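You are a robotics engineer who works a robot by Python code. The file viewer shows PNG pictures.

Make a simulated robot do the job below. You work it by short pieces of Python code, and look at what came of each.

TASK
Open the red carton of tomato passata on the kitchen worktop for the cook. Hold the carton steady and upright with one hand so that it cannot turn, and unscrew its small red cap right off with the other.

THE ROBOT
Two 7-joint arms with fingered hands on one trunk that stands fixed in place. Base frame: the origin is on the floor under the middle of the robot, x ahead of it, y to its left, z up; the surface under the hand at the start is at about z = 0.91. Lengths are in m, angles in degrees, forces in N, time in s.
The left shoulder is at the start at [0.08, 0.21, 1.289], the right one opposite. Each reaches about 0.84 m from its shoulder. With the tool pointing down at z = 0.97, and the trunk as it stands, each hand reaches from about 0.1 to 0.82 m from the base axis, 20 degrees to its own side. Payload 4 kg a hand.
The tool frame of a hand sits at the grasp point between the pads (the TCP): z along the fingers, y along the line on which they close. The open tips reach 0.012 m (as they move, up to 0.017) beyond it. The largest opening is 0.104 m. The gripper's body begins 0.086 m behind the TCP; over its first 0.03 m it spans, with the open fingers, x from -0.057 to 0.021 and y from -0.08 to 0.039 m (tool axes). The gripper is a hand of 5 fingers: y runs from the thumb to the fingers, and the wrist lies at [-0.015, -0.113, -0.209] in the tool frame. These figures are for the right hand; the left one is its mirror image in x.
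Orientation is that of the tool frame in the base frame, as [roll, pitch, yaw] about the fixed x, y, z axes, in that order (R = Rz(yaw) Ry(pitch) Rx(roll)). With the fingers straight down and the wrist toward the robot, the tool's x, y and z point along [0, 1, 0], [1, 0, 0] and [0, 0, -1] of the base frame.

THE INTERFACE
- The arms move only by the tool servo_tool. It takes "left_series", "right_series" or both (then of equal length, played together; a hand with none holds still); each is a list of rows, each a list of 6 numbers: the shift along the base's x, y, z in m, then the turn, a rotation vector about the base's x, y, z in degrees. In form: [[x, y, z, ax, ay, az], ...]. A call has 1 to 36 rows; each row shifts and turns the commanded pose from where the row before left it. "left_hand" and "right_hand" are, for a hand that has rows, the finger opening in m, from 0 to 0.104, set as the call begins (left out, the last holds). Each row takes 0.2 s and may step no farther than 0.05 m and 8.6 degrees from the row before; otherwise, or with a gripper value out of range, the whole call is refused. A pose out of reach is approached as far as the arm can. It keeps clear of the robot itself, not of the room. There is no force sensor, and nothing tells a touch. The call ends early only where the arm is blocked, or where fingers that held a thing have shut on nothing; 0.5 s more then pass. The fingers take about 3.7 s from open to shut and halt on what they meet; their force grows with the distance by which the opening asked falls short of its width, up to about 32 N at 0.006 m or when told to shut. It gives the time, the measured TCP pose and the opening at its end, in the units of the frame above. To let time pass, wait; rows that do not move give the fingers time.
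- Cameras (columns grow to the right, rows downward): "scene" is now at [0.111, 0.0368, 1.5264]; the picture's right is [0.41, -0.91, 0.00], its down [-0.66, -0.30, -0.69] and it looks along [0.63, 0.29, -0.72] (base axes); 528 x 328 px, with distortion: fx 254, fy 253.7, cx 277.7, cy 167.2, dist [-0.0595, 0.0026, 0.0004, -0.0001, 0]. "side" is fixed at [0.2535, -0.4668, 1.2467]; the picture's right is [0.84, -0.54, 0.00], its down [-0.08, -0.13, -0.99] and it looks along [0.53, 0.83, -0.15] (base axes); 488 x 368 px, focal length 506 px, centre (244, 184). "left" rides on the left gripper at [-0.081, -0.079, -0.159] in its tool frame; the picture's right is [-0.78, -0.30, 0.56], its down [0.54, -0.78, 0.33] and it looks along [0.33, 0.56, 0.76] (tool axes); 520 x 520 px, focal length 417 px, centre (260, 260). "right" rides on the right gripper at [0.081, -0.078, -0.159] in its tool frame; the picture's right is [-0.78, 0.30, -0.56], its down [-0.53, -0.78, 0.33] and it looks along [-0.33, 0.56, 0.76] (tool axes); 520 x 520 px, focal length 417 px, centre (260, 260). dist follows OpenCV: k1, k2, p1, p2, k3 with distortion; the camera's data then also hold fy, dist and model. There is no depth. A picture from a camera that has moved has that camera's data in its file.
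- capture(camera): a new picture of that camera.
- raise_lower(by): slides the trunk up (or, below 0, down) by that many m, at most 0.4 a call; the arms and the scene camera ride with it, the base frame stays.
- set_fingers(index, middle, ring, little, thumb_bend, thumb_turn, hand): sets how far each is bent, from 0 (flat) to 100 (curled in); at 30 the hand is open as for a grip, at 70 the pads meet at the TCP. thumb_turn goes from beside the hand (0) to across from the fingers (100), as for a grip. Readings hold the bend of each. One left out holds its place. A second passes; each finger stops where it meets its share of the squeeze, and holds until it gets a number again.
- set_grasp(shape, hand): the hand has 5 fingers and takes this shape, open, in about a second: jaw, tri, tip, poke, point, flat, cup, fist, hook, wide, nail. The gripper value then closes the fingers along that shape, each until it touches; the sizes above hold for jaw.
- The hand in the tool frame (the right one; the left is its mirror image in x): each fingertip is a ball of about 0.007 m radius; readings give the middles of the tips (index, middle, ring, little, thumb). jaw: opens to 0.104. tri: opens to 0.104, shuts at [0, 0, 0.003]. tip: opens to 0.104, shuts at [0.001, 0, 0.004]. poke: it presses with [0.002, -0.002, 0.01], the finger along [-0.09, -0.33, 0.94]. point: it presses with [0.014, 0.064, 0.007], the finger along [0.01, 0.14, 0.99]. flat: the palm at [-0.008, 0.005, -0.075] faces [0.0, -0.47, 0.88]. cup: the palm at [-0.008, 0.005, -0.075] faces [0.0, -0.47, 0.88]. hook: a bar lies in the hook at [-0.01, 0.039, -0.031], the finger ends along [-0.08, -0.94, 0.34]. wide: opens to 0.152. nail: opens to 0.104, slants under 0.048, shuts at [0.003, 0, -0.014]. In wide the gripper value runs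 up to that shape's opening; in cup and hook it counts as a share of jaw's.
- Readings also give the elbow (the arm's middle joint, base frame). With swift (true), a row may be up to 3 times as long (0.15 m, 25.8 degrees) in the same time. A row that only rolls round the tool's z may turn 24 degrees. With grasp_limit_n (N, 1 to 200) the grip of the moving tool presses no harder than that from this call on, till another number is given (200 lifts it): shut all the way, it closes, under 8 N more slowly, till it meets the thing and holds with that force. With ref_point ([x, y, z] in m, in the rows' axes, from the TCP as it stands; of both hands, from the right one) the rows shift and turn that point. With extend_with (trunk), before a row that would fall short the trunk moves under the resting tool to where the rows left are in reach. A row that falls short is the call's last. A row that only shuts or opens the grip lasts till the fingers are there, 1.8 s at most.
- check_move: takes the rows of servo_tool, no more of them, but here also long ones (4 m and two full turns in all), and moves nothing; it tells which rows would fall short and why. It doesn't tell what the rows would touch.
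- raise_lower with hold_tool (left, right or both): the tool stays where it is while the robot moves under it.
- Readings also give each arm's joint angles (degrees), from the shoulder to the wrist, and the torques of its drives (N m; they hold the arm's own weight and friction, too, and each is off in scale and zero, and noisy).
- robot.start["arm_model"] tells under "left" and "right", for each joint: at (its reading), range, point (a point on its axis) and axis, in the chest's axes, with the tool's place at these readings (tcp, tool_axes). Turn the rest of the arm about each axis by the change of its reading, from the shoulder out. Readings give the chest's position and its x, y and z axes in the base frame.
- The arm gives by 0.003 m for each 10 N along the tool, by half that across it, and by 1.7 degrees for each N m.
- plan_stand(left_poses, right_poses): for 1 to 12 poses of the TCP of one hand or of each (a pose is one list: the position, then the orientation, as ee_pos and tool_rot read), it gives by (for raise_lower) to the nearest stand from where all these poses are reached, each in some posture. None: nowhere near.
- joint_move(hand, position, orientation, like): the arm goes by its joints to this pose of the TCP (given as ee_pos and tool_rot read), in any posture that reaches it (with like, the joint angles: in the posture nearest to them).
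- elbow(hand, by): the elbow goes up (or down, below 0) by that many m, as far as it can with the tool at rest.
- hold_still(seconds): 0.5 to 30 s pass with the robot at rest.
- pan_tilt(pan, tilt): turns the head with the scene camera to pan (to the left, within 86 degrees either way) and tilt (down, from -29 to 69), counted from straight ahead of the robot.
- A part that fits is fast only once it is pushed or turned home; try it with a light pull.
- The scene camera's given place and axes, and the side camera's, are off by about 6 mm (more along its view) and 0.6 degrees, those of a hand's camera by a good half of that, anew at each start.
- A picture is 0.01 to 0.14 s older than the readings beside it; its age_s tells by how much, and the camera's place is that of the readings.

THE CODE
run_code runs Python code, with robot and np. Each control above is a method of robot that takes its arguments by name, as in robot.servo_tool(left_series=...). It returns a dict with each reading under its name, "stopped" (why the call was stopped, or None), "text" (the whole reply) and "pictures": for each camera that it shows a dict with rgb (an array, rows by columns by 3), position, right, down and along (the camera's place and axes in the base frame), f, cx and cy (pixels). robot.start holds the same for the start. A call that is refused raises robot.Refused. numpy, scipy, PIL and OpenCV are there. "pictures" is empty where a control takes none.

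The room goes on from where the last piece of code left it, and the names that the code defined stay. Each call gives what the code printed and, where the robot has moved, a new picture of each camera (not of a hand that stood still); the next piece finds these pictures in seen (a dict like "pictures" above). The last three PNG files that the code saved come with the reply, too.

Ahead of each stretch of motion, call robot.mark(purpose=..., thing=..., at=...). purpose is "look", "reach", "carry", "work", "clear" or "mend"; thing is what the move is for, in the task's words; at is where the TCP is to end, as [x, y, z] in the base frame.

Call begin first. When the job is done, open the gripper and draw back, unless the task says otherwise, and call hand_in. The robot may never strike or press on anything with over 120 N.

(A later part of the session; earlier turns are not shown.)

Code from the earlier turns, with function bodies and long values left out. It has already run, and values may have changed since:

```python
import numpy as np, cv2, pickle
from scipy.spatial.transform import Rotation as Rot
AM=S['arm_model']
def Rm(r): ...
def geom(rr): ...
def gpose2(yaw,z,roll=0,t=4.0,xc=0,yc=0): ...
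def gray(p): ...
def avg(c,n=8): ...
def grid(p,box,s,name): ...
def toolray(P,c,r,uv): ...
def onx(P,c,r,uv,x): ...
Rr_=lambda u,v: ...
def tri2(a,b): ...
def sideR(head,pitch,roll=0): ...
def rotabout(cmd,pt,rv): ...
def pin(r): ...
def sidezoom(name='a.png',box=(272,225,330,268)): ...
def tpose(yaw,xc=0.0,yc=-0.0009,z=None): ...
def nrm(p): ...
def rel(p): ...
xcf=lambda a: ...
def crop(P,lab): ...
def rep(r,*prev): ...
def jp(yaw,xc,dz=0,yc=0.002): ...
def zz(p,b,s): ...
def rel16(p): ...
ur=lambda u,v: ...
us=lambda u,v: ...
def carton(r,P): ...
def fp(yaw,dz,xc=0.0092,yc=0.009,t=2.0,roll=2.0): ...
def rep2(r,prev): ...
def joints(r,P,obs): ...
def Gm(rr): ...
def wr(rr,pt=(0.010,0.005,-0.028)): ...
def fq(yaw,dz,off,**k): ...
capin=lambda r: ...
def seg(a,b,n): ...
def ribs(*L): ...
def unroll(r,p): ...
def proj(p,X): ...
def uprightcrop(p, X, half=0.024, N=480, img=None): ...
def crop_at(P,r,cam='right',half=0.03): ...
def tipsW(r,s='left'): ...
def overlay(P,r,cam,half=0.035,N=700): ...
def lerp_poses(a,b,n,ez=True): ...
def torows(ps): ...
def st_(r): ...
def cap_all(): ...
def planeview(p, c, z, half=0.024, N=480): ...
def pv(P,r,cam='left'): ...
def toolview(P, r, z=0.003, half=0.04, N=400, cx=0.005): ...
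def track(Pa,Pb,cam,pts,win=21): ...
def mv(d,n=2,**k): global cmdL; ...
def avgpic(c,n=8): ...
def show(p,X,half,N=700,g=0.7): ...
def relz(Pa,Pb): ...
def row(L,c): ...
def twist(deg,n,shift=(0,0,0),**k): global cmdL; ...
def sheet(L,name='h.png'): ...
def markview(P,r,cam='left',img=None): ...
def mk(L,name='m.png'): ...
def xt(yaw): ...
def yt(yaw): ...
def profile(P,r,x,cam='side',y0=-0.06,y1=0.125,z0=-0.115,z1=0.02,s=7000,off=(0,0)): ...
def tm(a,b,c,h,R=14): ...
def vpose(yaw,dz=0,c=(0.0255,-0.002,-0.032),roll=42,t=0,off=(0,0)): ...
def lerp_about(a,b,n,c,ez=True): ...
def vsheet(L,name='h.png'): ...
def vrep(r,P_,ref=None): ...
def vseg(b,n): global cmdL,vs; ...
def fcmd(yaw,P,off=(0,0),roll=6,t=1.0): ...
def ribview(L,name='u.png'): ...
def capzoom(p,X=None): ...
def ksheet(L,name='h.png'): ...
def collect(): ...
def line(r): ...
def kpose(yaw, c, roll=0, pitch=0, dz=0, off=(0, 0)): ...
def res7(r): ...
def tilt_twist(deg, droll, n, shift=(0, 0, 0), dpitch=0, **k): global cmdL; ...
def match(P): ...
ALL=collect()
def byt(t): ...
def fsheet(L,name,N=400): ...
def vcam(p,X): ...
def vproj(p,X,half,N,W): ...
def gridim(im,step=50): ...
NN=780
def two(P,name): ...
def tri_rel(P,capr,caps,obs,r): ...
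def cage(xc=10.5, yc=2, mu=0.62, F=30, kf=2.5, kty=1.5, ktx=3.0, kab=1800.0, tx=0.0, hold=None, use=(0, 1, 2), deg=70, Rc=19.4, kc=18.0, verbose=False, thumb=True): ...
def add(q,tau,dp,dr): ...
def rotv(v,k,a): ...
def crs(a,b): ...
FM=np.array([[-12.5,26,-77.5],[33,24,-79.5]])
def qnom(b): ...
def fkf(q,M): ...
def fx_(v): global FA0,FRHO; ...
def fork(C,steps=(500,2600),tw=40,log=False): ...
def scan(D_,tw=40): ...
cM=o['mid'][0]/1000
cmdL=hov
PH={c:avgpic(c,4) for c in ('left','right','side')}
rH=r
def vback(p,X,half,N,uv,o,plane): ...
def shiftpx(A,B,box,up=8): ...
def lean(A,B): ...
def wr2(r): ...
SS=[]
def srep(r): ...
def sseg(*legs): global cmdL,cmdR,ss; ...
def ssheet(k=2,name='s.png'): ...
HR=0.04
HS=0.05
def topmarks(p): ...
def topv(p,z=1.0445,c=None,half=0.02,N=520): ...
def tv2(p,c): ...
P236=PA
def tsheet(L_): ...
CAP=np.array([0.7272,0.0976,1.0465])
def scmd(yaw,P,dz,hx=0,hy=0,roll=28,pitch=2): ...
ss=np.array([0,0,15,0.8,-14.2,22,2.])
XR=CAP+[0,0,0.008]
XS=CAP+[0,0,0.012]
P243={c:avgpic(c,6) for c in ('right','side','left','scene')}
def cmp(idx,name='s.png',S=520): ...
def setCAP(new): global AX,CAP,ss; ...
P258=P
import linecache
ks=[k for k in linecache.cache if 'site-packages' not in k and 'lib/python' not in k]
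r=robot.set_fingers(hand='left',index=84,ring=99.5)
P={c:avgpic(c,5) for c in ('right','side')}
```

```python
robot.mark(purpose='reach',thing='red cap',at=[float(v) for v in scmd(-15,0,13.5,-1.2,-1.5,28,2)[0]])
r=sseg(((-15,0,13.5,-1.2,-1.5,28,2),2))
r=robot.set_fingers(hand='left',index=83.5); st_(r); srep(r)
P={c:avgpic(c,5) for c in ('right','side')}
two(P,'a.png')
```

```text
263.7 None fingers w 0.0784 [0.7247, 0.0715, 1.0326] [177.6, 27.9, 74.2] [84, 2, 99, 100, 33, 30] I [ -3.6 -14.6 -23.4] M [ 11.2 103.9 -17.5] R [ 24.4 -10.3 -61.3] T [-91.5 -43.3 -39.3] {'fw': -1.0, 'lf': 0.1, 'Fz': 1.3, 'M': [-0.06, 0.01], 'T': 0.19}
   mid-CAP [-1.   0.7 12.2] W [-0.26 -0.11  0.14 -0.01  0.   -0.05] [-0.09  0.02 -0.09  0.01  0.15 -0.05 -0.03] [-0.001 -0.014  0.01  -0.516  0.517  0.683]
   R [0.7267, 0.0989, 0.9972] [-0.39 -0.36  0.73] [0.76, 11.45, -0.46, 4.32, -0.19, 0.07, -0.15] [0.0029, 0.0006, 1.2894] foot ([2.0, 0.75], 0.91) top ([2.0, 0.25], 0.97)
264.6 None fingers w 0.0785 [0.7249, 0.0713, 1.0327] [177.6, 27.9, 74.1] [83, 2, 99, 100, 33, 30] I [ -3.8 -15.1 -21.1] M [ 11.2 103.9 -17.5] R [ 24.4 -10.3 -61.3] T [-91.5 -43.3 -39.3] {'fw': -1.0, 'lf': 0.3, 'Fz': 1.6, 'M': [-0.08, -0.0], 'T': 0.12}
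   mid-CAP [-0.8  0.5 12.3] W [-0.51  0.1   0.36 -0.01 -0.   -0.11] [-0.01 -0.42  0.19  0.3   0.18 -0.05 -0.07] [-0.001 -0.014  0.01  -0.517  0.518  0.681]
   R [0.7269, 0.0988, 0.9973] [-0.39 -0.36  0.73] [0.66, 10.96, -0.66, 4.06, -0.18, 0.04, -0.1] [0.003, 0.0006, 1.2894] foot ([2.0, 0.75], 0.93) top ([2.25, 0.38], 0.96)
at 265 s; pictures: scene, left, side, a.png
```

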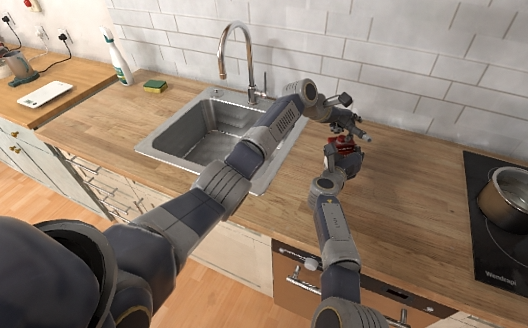

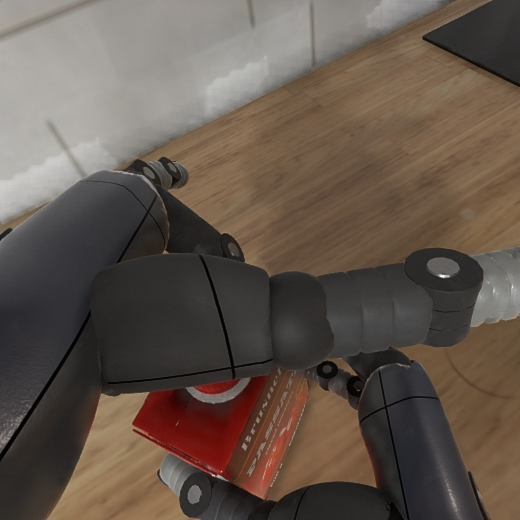

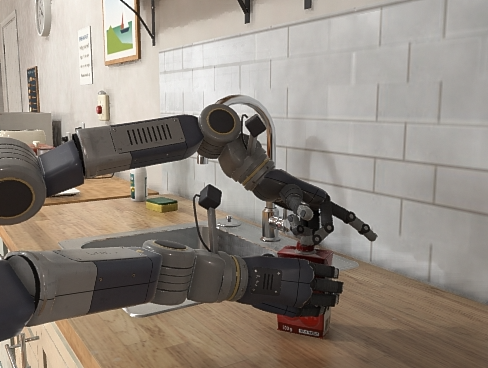

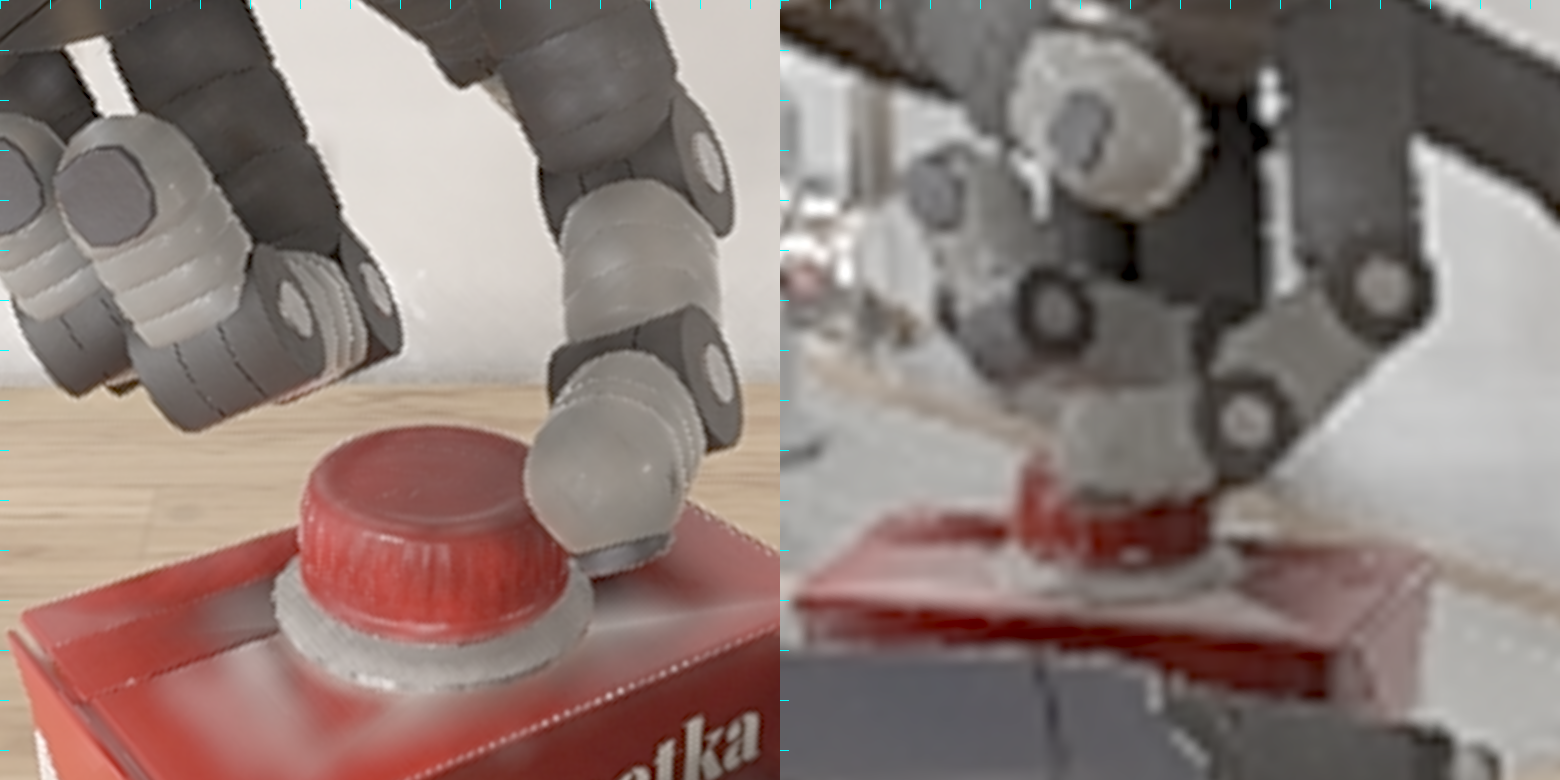

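```python
P265=P
tri_rel(P,(434,480),(1113,452),{'I DIP':((718,373),(1245,422),7.5),'I PIP':((708,160),(1382,287),8),'R DIP':((293,307),(1055,310),7.5),'I tip':((603,482),(1105,448),0)},r)
R=Rm(r['left_tool_rot']); yaw=r['left_tool_rot'][2]-90; B=np.array([xt(yaw),yt(yaw),[0,0,1]])
Pj=fkf(qnom(np.array([[83,99.3]],float)),FM[None])[0][0]
for f in (0,1): print([(B@(np.array(r['left_ee_pos'])+R@p/1000-CAP)*1000).round(1).tolist() for p in Pj[f][1:]])
print([(B@(np.array(r['left_ee_pos'])+R@np.array(p)-CAP)*1000).round(1).tolist() for p in np.array(r['left_fingertips'])[[0,2]]])
print('mid',(B@(np.array(r['left_ee_pos'])+R@cM-CAP)*1000).round(1),ss)
```

```text
264.6 [177.6, 27.9, 74.1] offs [27. 33.] [697. -27.] tips [[-3.8, -15.100000000000001, -21.1], [24.400000000000002, -10.3, -61.3]]
   I DIP rel cap (x left,y fwd,up) [-21.7   6.1   9.2] tool [ -8.    5.2 -21.6] [-0.  3.  3. -8.]
   I PIP rel cap (x left,y fwd,up) [-16.9  27.2  25.1] tool [-11.2  27.  -37. ] [  0.   5.   2. -14.]
   R DIP rel cap (x left,y fwd,up) [21.6 -0.8 14.6] tool [ 27.8  -0.6 -46.9] [ 0.  3.  2. -8.]
   I tip rel cap (x left,y fwd,up) [-19.3  -9.6   7. ] tool [ -4.8 -10.5 -21.4] [-0.  1.  1. -2.]
[[-15.6, 21.4, 23.4], [-20.0, 0.7, 8.6], [-18.4, -14.4, 7.0]]
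[[20.6, 18.1, 9.3], [18.8, -6.1, 14.6], [25.6, -6.6, 27.9]]
[[-18.7, -14.2, 6.1], [25.2, -11.1, 28.5]]
mid [ 0.3 -0.9 12.3] [-15.    0.   13.5  -1.2  -1.5  28.    2. ]
at 265 s; pictures: none, as the robot has not moved
```

```python
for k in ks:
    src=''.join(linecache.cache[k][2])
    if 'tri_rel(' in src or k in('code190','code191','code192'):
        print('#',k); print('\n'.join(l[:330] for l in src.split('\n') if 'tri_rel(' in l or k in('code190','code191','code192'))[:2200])
print(XR,HR,XS,HS,NN)
two(PH,'a.png')
```

```text
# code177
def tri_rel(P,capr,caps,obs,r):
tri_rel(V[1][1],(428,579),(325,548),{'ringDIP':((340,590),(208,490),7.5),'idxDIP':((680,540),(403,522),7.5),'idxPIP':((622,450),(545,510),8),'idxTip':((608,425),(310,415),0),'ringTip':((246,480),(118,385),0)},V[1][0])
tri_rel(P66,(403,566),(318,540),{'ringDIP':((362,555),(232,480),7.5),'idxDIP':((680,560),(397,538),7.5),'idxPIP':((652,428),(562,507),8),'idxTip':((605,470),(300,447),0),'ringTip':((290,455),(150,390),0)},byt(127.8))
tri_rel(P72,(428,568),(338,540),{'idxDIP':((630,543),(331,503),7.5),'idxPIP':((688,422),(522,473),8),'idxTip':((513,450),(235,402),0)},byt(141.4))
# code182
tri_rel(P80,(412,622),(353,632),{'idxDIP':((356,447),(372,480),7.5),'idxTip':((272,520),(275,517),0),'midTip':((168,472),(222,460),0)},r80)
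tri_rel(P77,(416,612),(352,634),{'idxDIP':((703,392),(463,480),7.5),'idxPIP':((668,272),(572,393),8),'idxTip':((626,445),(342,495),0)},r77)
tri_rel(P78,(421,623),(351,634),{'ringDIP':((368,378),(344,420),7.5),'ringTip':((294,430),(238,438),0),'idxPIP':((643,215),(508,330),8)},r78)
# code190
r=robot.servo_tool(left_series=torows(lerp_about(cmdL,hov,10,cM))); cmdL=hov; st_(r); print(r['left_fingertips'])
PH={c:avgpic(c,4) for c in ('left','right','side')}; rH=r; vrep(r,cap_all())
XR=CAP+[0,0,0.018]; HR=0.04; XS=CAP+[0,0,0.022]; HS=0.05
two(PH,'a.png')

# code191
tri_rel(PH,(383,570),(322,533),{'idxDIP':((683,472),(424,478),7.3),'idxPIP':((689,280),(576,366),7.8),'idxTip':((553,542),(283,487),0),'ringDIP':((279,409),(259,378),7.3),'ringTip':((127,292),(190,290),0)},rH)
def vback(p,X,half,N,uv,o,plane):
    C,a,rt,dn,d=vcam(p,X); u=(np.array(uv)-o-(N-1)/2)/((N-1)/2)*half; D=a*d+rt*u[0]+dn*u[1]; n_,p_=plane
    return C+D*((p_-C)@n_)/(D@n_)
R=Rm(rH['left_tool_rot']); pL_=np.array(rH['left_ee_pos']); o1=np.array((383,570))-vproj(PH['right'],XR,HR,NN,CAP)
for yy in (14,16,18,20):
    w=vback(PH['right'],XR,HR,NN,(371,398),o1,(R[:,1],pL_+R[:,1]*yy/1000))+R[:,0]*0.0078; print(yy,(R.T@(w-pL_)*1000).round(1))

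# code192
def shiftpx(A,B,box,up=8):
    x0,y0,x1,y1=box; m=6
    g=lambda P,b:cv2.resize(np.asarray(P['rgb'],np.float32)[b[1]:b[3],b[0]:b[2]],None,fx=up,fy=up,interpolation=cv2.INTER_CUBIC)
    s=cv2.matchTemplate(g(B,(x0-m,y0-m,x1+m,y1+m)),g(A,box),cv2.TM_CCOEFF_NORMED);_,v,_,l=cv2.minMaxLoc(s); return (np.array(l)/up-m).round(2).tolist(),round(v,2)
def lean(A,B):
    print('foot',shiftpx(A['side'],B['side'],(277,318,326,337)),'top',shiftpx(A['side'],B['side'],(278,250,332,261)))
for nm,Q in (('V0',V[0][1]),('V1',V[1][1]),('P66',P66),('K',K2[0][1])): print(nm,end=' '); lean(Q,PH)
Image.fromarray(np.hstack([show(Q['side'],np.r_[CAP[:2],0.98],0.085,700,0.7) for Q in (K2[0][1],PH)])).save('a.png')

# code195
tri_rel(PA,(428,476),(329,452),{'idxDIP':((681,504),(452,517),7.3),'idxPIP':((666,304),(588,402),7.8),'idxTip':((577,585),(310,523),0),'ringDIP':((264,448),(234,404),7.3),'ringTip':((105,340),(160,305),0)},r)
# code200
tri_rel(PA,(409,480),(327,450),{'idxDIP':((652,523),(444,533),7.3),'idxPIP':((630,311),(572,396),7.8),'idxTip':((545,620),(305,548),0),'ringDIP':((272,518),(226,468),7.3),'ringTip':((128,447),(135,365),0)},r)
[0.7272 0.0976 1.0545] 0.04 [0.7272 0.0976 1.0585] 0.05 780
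at 265 s; pictures: a.png
```

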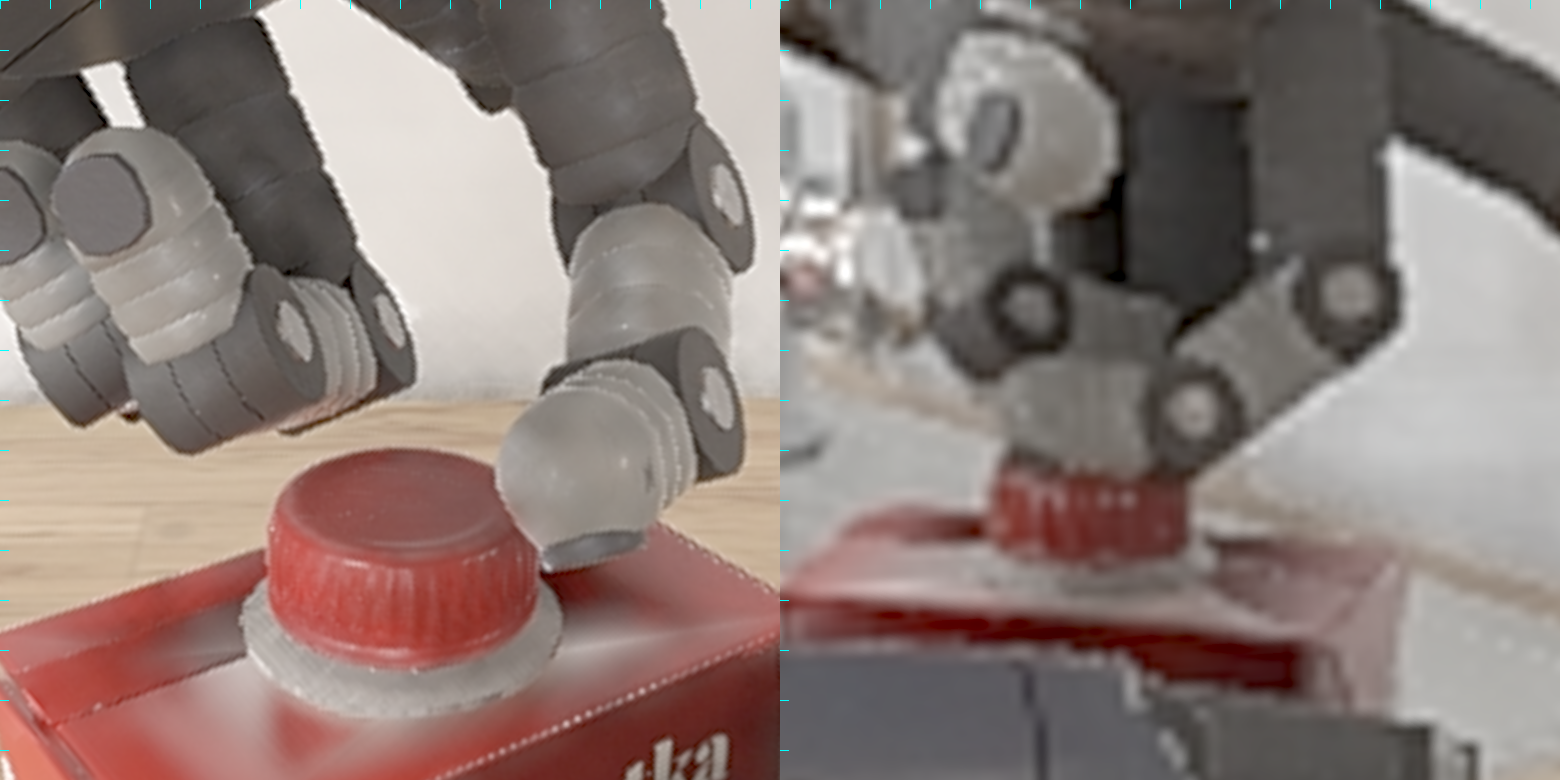

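```python
S_=lambda t:[x for x in SS if abs(x[0]['time']-t)<0.06][0]
tri_rel(PH,(403,503),(310,452),{'idxDIP':((716,398),(411,412),7.3),'ringDIP':((294,330),(249,308),7.3),'idxTip':((577,466),(270,420),0)},rH)
a=S_(226.3); tri_rel(a[1],(428,476),(329,452),{'idxDIP':((681,504),(452,517),7.3),'idxTip':((577,585),(310,523),0),'ringDIP':((264,448),(234,404),7.3)},a[0])
a=S_(231.7); tri_rel(a[1],(409,480),(327,450),{'idxDIP':((652,523),(444,533),7.3),'idxTip':((545,620),(305,548),0),'ringDIP':((272,518),(226,468),7.3)},a[0])
a=S_(252.4); tri_rel(a[1],(435,487),(325,452),{'idxDIP':((683,571),(392,550),7.3),'ringDIP':((287,460),(260,420),7.3)},a[0])
a=S_(255.4); tri_rel(a[1],(428,476),(333,452),{'idxDIP':((667,540),(418,545),7.3),'idxTip':((537,668),(275,560),0)},a[0])
a=S_(258.2); tri_rel(a[1],(433,462),(340,452),{'idxDIP':((672,510),(448,537),7.3),'idxTip':((568,622),(300,565),0)},a[0])
two(P236,'a.png')
```

```text
224.4 [177.4, 28.0, 71.0] offs [-4. 56.] [-106.  -27.] tips [[-5.2, -15.8, -27.099999999999998], [23.7, -10.0, -61.6]]
   idxDIP rel cap (x left,y fwd,up) [-25.    1.8  11.6] tool [ -9.8   6.  -22.9] [-0.  2.  2. -7.]
   ringDIP rel cap (x left,y fwd,up) [16.9 -3.8 16. ] tool [ 25.1   1.4 -46.6] [ 0.  2.  2. -7.]
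   idxTip rel cap (x left,y fwd,up) [-20.7 -12.7  12.6] tool [ -6.5  -8.4 -26.4] [-0.  2.  2. -6.]
226.3 [178.4, 27.5, 79.2] offs [21. 29.] [-87. -27.] tips [[-5.1000000000000005, -15.2, -26.200000000000003], [24.8, -10.6, -63.8]]
   idxDIP rel cap (x left,y fwd,up) [-20.2   2.7  -5.7] tool [ -8.2   7.5 -20.4] [-0.  0.  0. -0.]
   idxTip rel cap (x left,y fwd,up) [-17.  -12.7  -4.2] tool [ -6.   -7.8 -23.7] [ 0. -1. -1.  2.]
   ringDIP rel cap (x left,y fwd,up) [23.1 -4.5  0.6] tool [ 27.3   1.  -46.2] [-0.  1.  1. -2.]
231.7 [177.8, 26.9, 84.4] offs [ 2. 33.] [-89. -29.] tips [[-2.7, -13.799999999999999, -25.9], [23.099999999999998, -13.4, -56.800000000000004]]
   idxDIP rel cap (x left,y fwd,up) [-19.4   0.3  -7.6] tool [-10.2   7.4 -19.4] [-0.  1.  1. -2.]
   idxTip rel cap (x left,y fwd,up) [-14.6 -13.9  -8.1] tool [ -5.8  -6.7 -21.7] [ 0. -1. -1.  2.]
   ringDIP rel cap (x left,y fwd,up) [20.5 -5.2 -6. ] tool [ 24.7   2.6 -39.2] [-0.  2.  3. -6.]
252.4 [178.4, 26.9, 66.8] offs [28. 40.] [-91. -27.] tips [[-3.8, -15.8, -23.5], [25.2, -7.6, -62.7]]
   idxDIP rel cap (x left,y fwd,up) [-20.5   0.9  -8.1] tool [ -5.8   5.4 -23.2] [-0.  1.  1. -3.]
   ringDIP rel cap (x left,y fwd,up) [22.3 -3.6 -1.6] tool [ 29.4   1.5 -48.5] [-0.  1.  1. -3.]
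255.4 [178.0, 23.8, 80.9] offs [21. 29.] [-83. -27.] tips [[-1.6, -15.5, -22.5], [22.8, -11.1, -54.800000000000004]]
   idxDIP rel cap (x left,y fwd,up) [-18.8  -2.3  -7.5] tool [ -7.4   3.  -20.9] [-0.  1.  2. -4.]
   idxTip rel cap (x left,y fwd,up) [-13.4 -18.1 -10.7] tool [ -1.2 -12.9 -20.7] [ 0. -2. -4.  7.]
258.2 [178.2, 20.6, 99.1] offs [26. 16.] [-76. -27.] tips [[1.1, -14.1, -23.900000000000002], [26.1, -11.799999999999999, -47.5]]
   idxDIP rel cap (x left,y fwd,up) [-17.7  -7.   -6.9] tool [ -8.1  -1.  -22.6] [-0.  1.  1. -3.]
   idxTip rel cap (x left,y fwd,up) [-10.2 -19.4  -8.7] tool [ -0.5 -13.4 -23.8] [-0.  0.  0. -1.]
at 265 s; pictures: a.png
```

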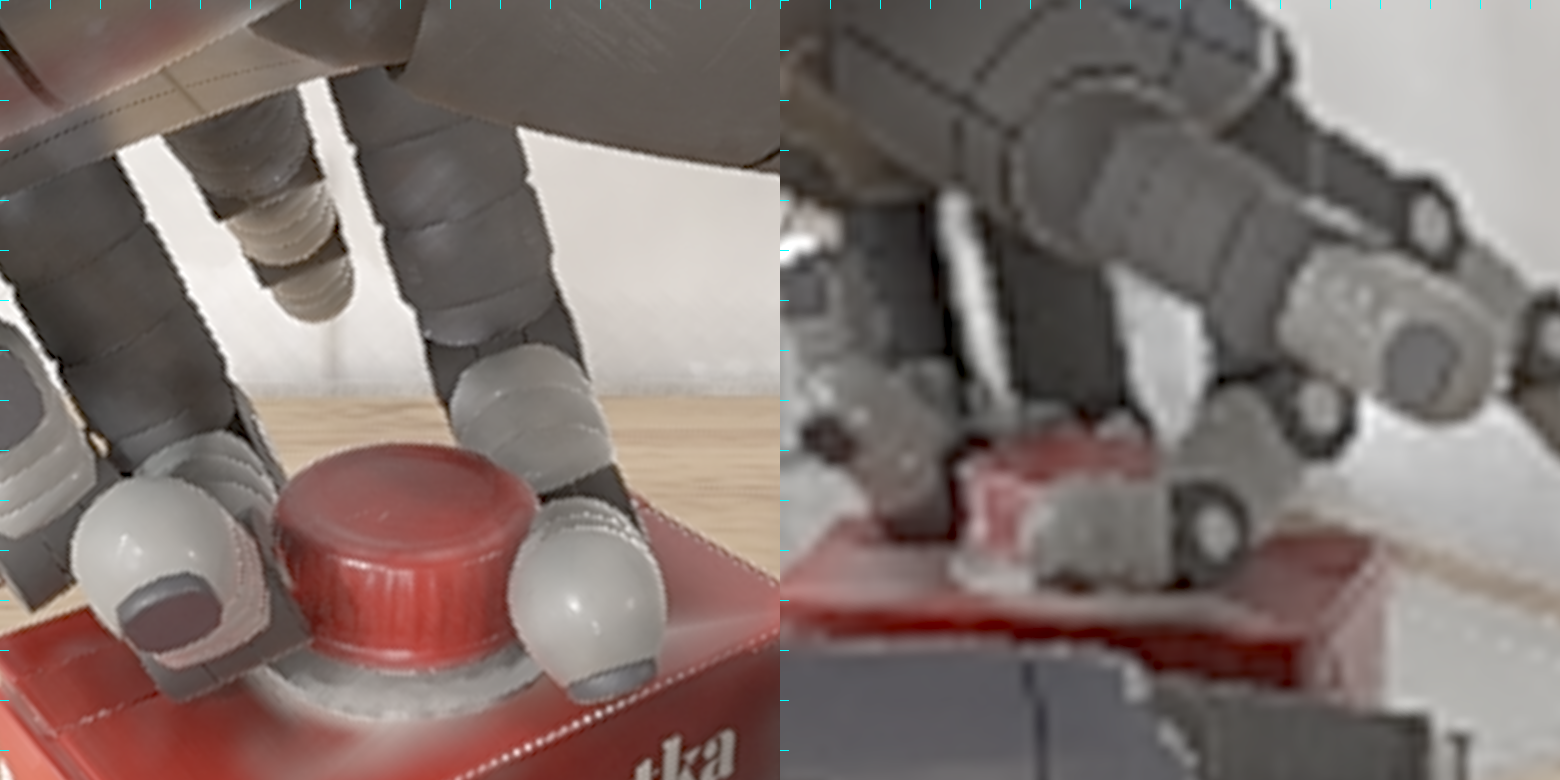

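```python
robot.mark(purpose='reach',thing='red cap',at=[float(v) for v in scmd(-32,12,-3.6,0.0,-1.6,29,2)[0]])
r=sseg(((-26,0,5,-0.6,-1.6,30,2),3),((-32,12,-3.6,0.0,-1.6,29,2),4))
P={c:avgpic(c,5) for c in ('right','side')}
two(P,'a.png'); tsheet([P265['right'],P['right']])
```

```text
266.5 None fingers w 0.0791 [0.7183, 0.0732, 1.021] [177.5, 28.9, 58.5] [83, 2, 99, 100, 33, 30] I [ -3.7 -13.6 -21.5] M [ 11.2 103.9 -17.5] R [ 24.4 -10.3 -61.3] T [-91.5 -43.3 -39.3] {'fw': -0.5, 'lf': 0.5, 'Fz': -11.2, 'M': [-0.05, -0.01], 'T': 0.45}
   mid-CAP [-0.7  0.8  0.1] W [  1.37   0.77 -12.84   0.    -0.    -0.1 ] [ 0.53 -7.98 -1.29 -4.18 -2.05 -0.06 -0.22] [-0.004 -0.013  0.011 -0.348  0.65   0.676]
   R [0.7267, 0.0988, 0.9973] [-0.41 -0.5   0.65] [1.13, 11.94, -0.73, 4.09, -0.24, 0.08, -0.04] [0.0029, 0.0009, 1.2892] foot ([2.0, 0.75], 0.94) top ([2.0, 0.5], 0.86)
at 266 s; pictures: scene, left, side, a.png, m.png
```

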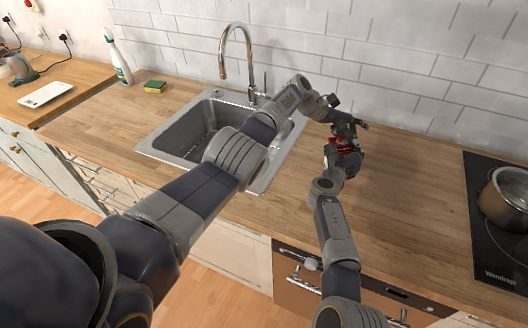

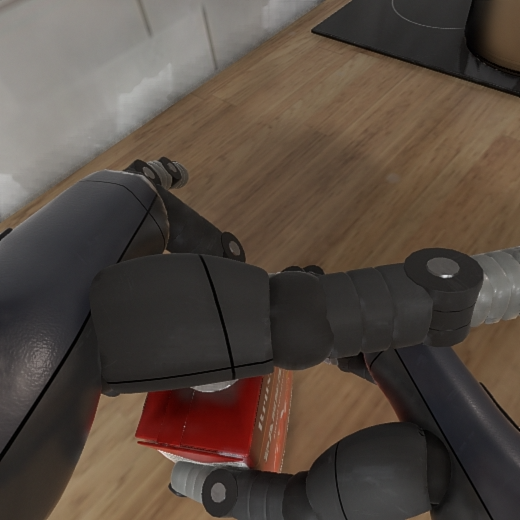

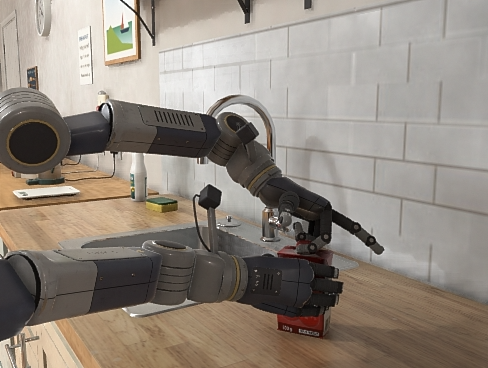

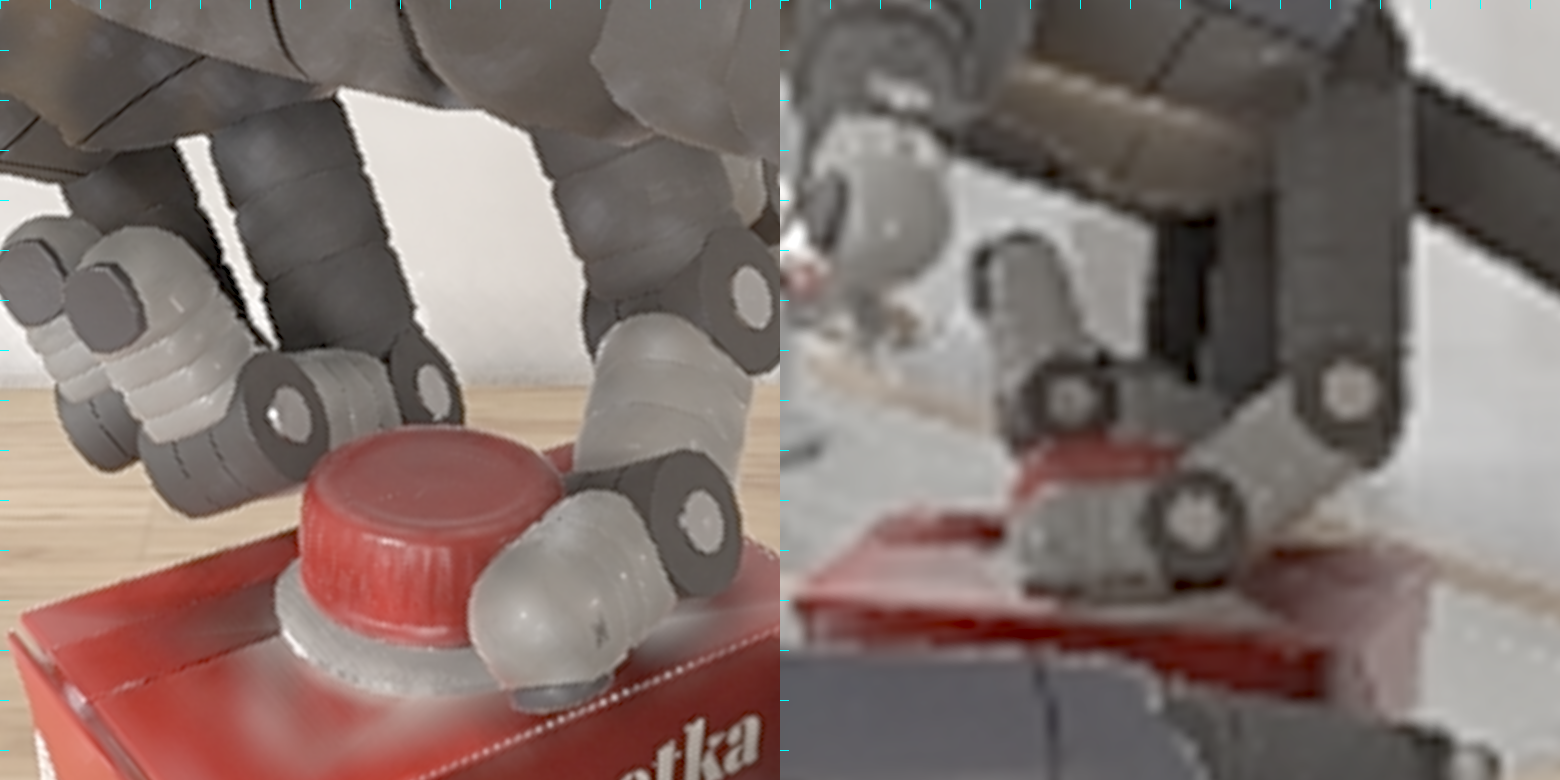

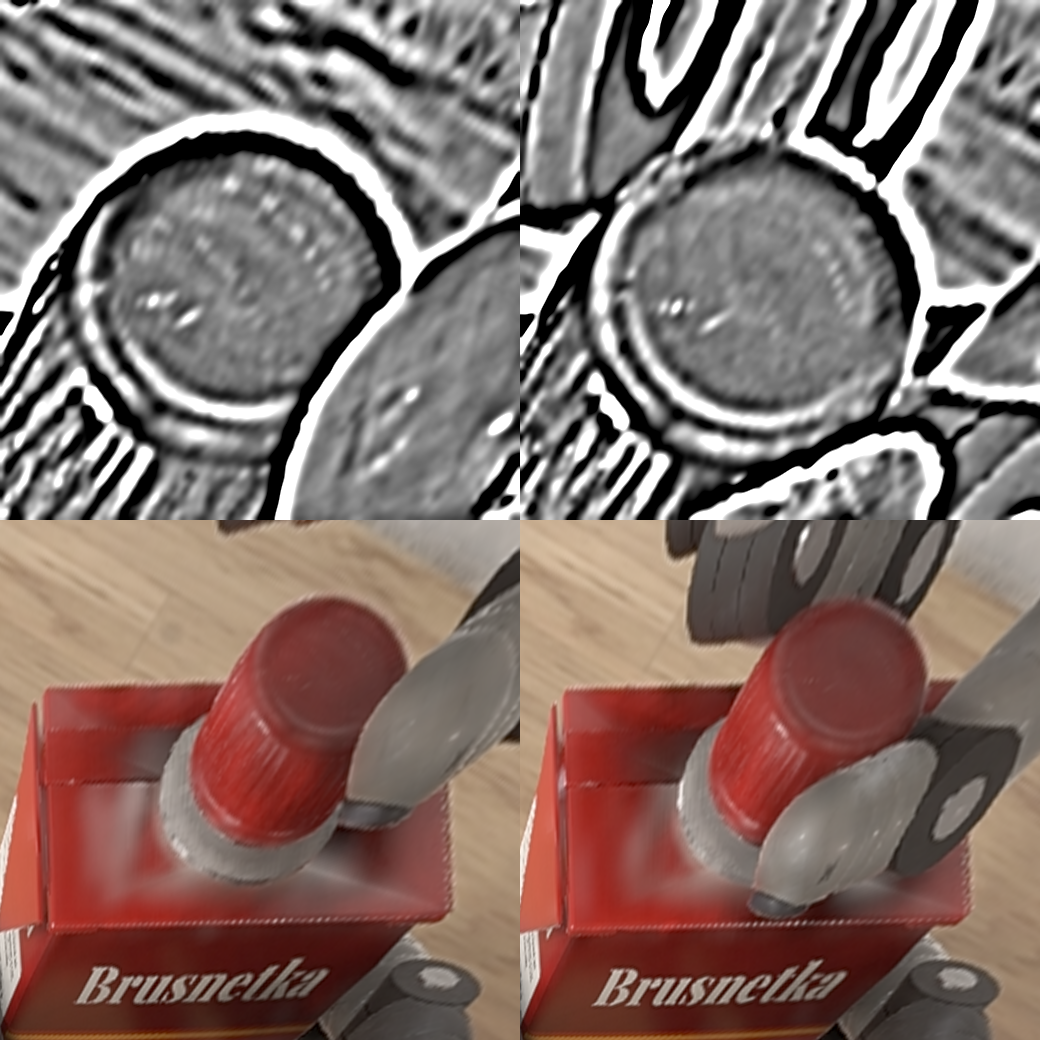

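```python
P266=P
tri_rel(P,(434,481),(335,454),{'idxDIP':((703,521),(413,522),7.3),'idxTip':((545,615),(280,545),0),'ringDIP':((290,412),(290,398),7.3)},r)
robot.mark(purpose='reach',thing='red cap',at=[float(v) for v in scmd(-33,22,-3.6,0.3,-1.6,33.5,1)[0]])
r=sseg(((-33,22,-3.6,0.3,-1.6,33.5,1),3))
P={c:avgpic(c,5) for c in ('right','side')}
two(P,'a.png')
```

```text
266.5 [177.5, 28.9, 58.5] offs [27. 34.] [-81. -25.] tips [[-3.7, -13.6, -21.5], [24.400000000000002, -10.3, -61.3]]
   idxDIP rel cap (x left,y fwd,up) [-21.6   6.1  -3.6] tool [ -7.3   5.3 -20.7] [-0.  2.  2. -4.]
   idxTip rel cap (x left,y fwd,up) [-18.2  -9.5  -6. ] tool [ -3.2 -10.3 -21. ] [-0.  1.  1. -2.]
   ringDIP rel cap (x left,y fwd,up) [22.9 -2.8  1.6] tool [ 29.1  -2.5 -47.1] [-0.  2.  2. -5.]
267.6 None fingers w 0.0784 [0.7132, 0.0734, 1.0204] [178.2, 30.7, 58.5] [83, 2, 98, 100, 33, 30] I [ -4.1 -14.7 -21.5] M [ 11.2 103.9 -17.5] R [ 25.  -11.4 -61. ] T [-91.5 -43.3 -39.3] {'fw': -6.1, 'lf': 3.9, 'Fz': -9.0, 'M': [-0.15, -0.02], 'T': 0.49}
   mid-CAP [-5.   1.4 -1.3] W [ -6.59   0.58 -10.92  -0.03  -0.    -0.  ] [-0.21 -8.87 -1.05 -4.84 -1.6  -1.48 -0.1 ] [-0.004 -0.013  0.011 -0.329  0.665  0.671]
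   R [0.7259, 0.098, 0.9963] [-0.59 -0.5   0.87] [3.33, 11.35, -0.32, 4.51, -0.23, 0.04, -0.06] [0.0026, 0.0003, 1.2892] foot ([1.88, 0.5], 0.89) top ([0.62, 0.62], 0.81)
at 268 s; pictures: scene, left, side, a.png
```

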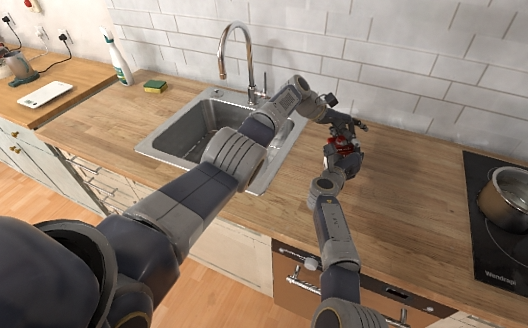

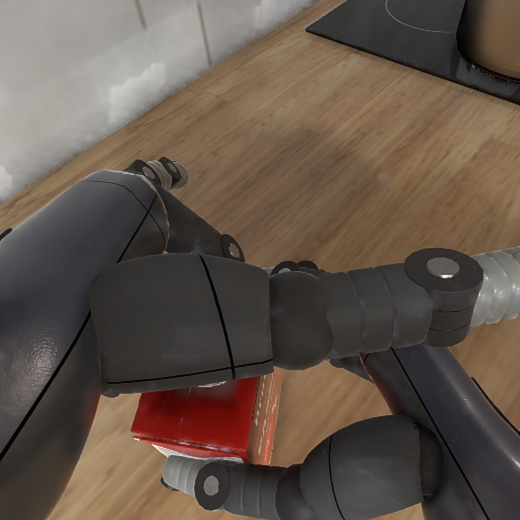

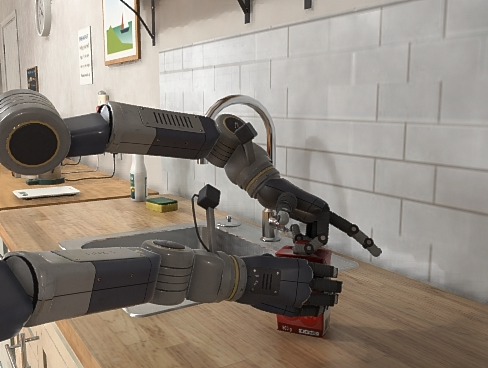

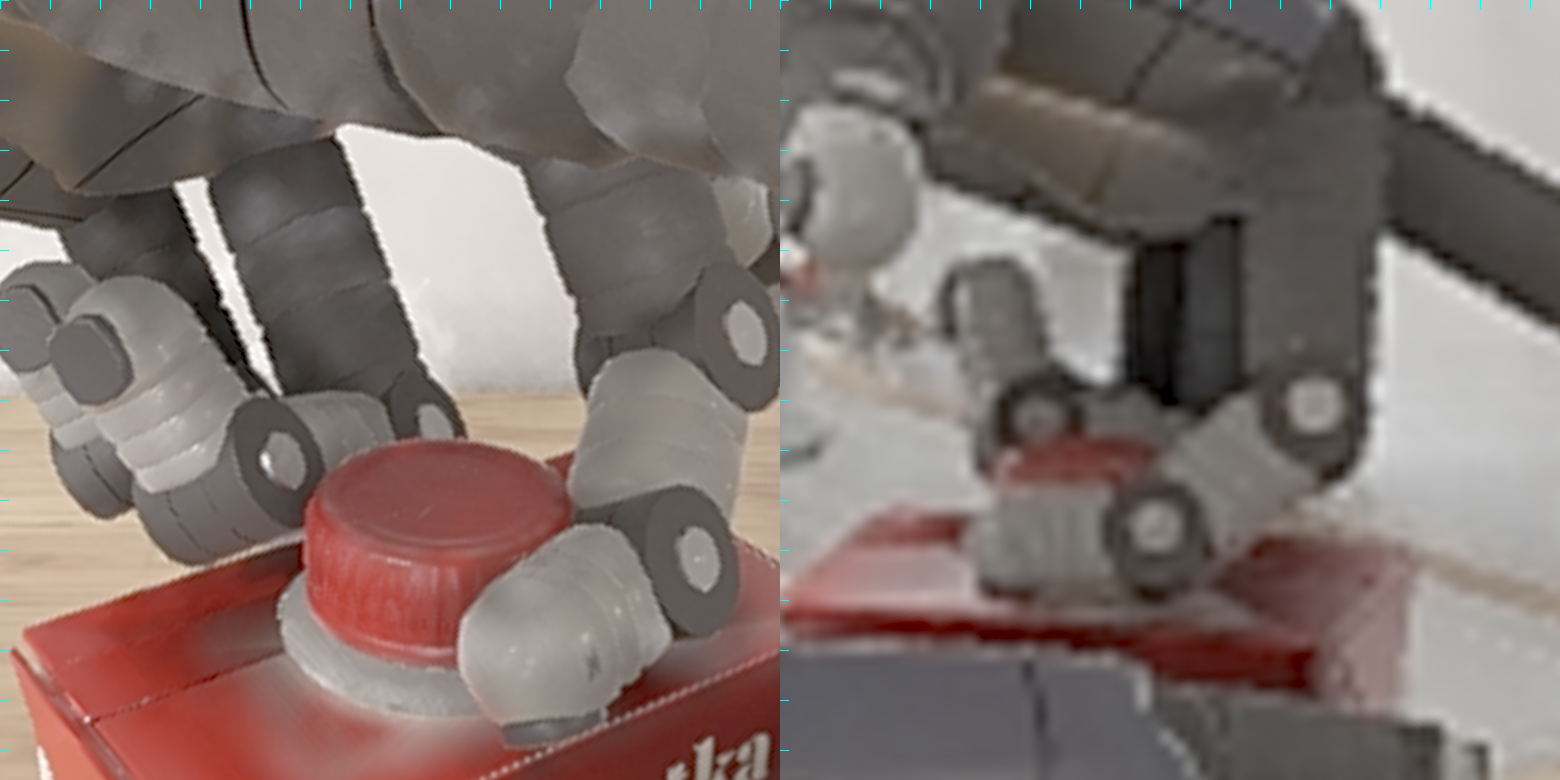

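```python
P268=P
print(r['text']); print(SS[-2][0]['text'][:700])
print([j['range'] for j in AM['left']['joints']] if 'joints' in AM['left'] else AM['left'])
for r_,_ in SS[-12:]: print(r_['time'],r_['left_joint angles'],r_['left_elbow'])
```

```text
time: 267.6
left_ee_pos: [0.7132, 0.0734, 1.0204]
left_tool_rot: [178.2, 30.7, 58.5]
left_gripper_width: 0.0784
left_shape: fingers
left_bend: [83.0, 2.0, 98.0, 100.0, 33.0, 30.0]
left_fingertips: [[-0.0041, -0.0147, -0.0215], [0.0112, 0.1039, -0.0175], [0.025, -0.0114, -0.061], [0.0366, -0.0101, -0.0666], [-0.0915, -0.0433, -0.0393]]
left_joint angles: [2.9, 79.3, -19.0, 2.7, 66.3, -66.7, -36.1]
left_joint torques: [0.09, 16.03, 0.02, 2.71, -0.51, -1.29, -0.07]
left_elbow: [0.3714, 0.2331, 1.2163]
right_ee_pos: [0.7259, 0.098, 0.9963]
right_tool_rot: [177.5, -72.1, 34.3]
right_gripper_width: 0.063
right_shape: jaw
right_bend: [44.0, 44.0, 44.0, 49.0, 49.0, 100.0]
right_fingertips: [[0.0062, 0.0415, 0.0041], [-0.0107, 0.0414, 0.0036], [-0.0274, 0.0422, -0.0005], [-0.0425, 0.0372, -0.0115], [0.0007, -0.0418, 0.0028]]
right_joint angles: [-48.1, 51.3, 42.1, 33.4, -115.4, -31.9, 168.9]
right_joint torques: [3.33, 11.35, -0.32, 4.51, -0.23, 0.04, -0.06]
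right_elbow: [0.2198, -0.0352, 1.0885]
left joints allow a turn about the tool's z of: [0.0, -70.0]
right joints allow a turn about the tool's z of: [190.0, 0.0]
trunk travel left (down, up): [-0.665, 0.175]
chest position: [0.0026, 0.0003, 1.2892]
chest axes: [[1.0, -0.0002, -0.0017], [0.0002, 1.0, -0.0004], [0.0017, 0.0004, 1.0]]
head pan, tilt: [24.5, 46.3]
time: 266.5
left_ee_pos: [0.7183, 0.0732, 1.021]
left_tool_rot: [177.5, 28.9, 58.5]
left_gripper_width: 0.0791
left_shape: fingers
left_bend: [83.0, 2.0, 99.0, 100.0, 33.0, 30.0]
left_fingertips: [[-0.0037, -0.0136, -0.0215], [0.0112, 0.1039, -0.0175], [0.0244, -0.0103, -0.0613], [0.0354, -0.0093, -0.0665], [-0.0915, -0.0433, -0.0393]]
left_joint angles: [2.5, 79.5, -19.5, 2.8, 65.9, -65.3, -36.6]
left_joint torques: [0.83, 16.95, -0.23, 3.37, -0.97, 0.16, -0.18]
left_elbow: [0.3706, 0.2309, 1.2125]
left hand out of reach, approached as far as the arm can: row 7 (row 7: joint 4 at its end (1 is at the shoulder); short by 0.004 m and 2.0 degrees)
right_ee_pos: [0.7267, 0.0988, 0.9973]
right_t
{'at': [40.92, 68.26, -30.72, 95.89, 42.66, -111.28, 14.87], 'range': [[-107.0, 107.0], [-66.0, 124.0], [-147.0, 147.0], [2.0, 147.0], [-164.0, 164.0], [-115.0, 115.0], [-172.0, 172.0]], 'point': [[0.0762, 0.2083, 0.0706], [0.0764, 0.2084, 0.0006], [0.1397, 0.2632, -0.0325], [0.2758, 0.3946, -0.1258], [0.3085, 0.3599, -0.0401], [0.41, 0.3109, 0.1299], [0.4524, 0.311, 0.0742]], 'axis': [[-0.0028, -0.0012, 1.0], [0.655, -0.7556, 0.0009], [-0.7029, -0.6089, 0.3677], [0.4215, -0.773, -0.4742], [-0.4979, 0.2398, -0.8334], [-0.2038, -0.9664, -0.1564], [-0.6048, -0.0014, 0.7964]], 'slides': [False, False, False, False, False, False, False], 'tcp': [0.5243, 0.2963, -0.0789], 'tool_axes': [[-0.0006, 1.0, 0.0012], [1.0, 0.0006, 0.0038],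 [0.0038, 0.0012, -1.0]]}
252.4 [5.7, 69.2, -23.6, 24.0, 59.4, -63.2, -18.7] [0.348, 0.2427, 1.1681]
253.7 [6.1, 68.6, -23.6, 25.3, 59.1, -63.0, -17.4] [0.3494, 0.247, 1.1647]
255.4 [7.9, 61.5, -28.8, 42.2, 45.1, -59.0, 6.7] [0.3313, 0.2552, 1.1296]
256.7 [8.1, 61.3, -29.2, 43.2, 44.1, -59.1, 8.1] [0.3311, 0.256, 1.1298]
258.2 [6.9, 58.9, -34.6, 51.0, 25.6, -59.8, 37.1] [0.3272, 0.2527, 1.1193]
259.5 [7.0, 58.5, -34.4, 51.2, 26.0, -59.4, 37.3] [0.322, 0.2517, 1.1195]
261.6 [6.2, 69.9, -24.2, 25.9, 60.0, -63.7, -16.7] [0.3526, 0.2478, 1.17]
262.9 [6.2, 69.8, -24.3, 26.1, 59.9, -63.7, -16.5] [0.3526, 0.2478, 1.17]
263.7 [7.5, 65.7, -26.3, 35.3, 54.6, -61.4, -4.1] [0.3447, 0.2538, 1.1515]
264.6 [7.5, 65.8, -26.2, 35.2, 54.7, -61.4, -4.3] [0.3447, 0.2538, 1.1515]
266.5 [2.5, 79.5, -19.5, 2.8, 65.9, -65.3, -36.6] [0.3706, 0.2309, 1.2125]
267.6 [2.9, 79.3, -19.0, 2.7, 66.3, -66.7, -36.1] [0.3714, 0.2331, 1.2163]
at 268 s; pictures: none, as the robot has not moved
```

```python
robot.mark(purpose='work',thing='red cap',at=[float(v) for v in scmd(-24,22,-3.6,0.3,-1.0,33.5,1)[0]])
r=sseg(((-24,22,-3.6,0.3,-1.0,33.5,1),3)); print(r['left_joint angles'],[l for l in r['text'].split('\n') if 'reach' in l])
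def hstate(r):
    R=Rm(r['left_tool_rot']); yaw=r['left_tool_rot'][2]-90; B=np.array([xt(yaw),yt(yaw),[0,0,1]])
    print('   actual hx,hy,dz',(B@(np.array(r['left_ee_pos'])+R@cM-CAP)*1000).round(1),'ss',ss.round(1),'rot err',Rot.from_matrix(R@cmdL[1].T).as_rotvec(degrees=True).round(1))
hstate(r)
P={c:avgpic(c,5) for c in ('right','side')}
two(P,'a.png')
```

```text
268.7 None fingers w 0.0781 [0.7181, 0.0717, 1.0185] [178.3, 30.7, 67.5] [83, 2, 99, 100, 33, 30] I [ -3.2 -15.9 -22.2] M [ 11.2 103.9 -17.5] R [ 26.6 -11.6 -62. ] T [-91.5 -43.3 -39.3] {'fw': -5.1, 'lf': 3.8, 'Fz': -7.9, 'M': [-0.15, -0.03], 'T': 0.57}
   mid-CAP [-3.9  1.3 -3.2] W [ -5.84   0.94 -10.11  -0.02  -0.01   0.1 ] [ 0.27 -8.9  -1.98 -3.39 -1.11 -1.58 -0.05] [-0.002 -0.014  0.011 -0.429  0.606  0.67 ]
   R [0.7282, 0.0977, 0.9968] [-0.54 -0.47  0.86] [2.27, 11.45, -0.15, 4.62, -0.12, 0.22, -0.17] [0.003, 0.0004, 1.2886] foot ([1.88, 0.5], 0.88) top ([0.88, 0.5], 0.8)
[6.7, 69.1, -25.1, 23.9, 64.0, -63.3, -17.9] []
   actual hx,hy,dz [-0.3 -4.1 -3.2] ss [-24.   22.   -3.6   0.3  -1.   33.5   1. ] rot err [ 2.  -2.9  2.3]
at 269 s; pictures: scene, left, side, a.png
```

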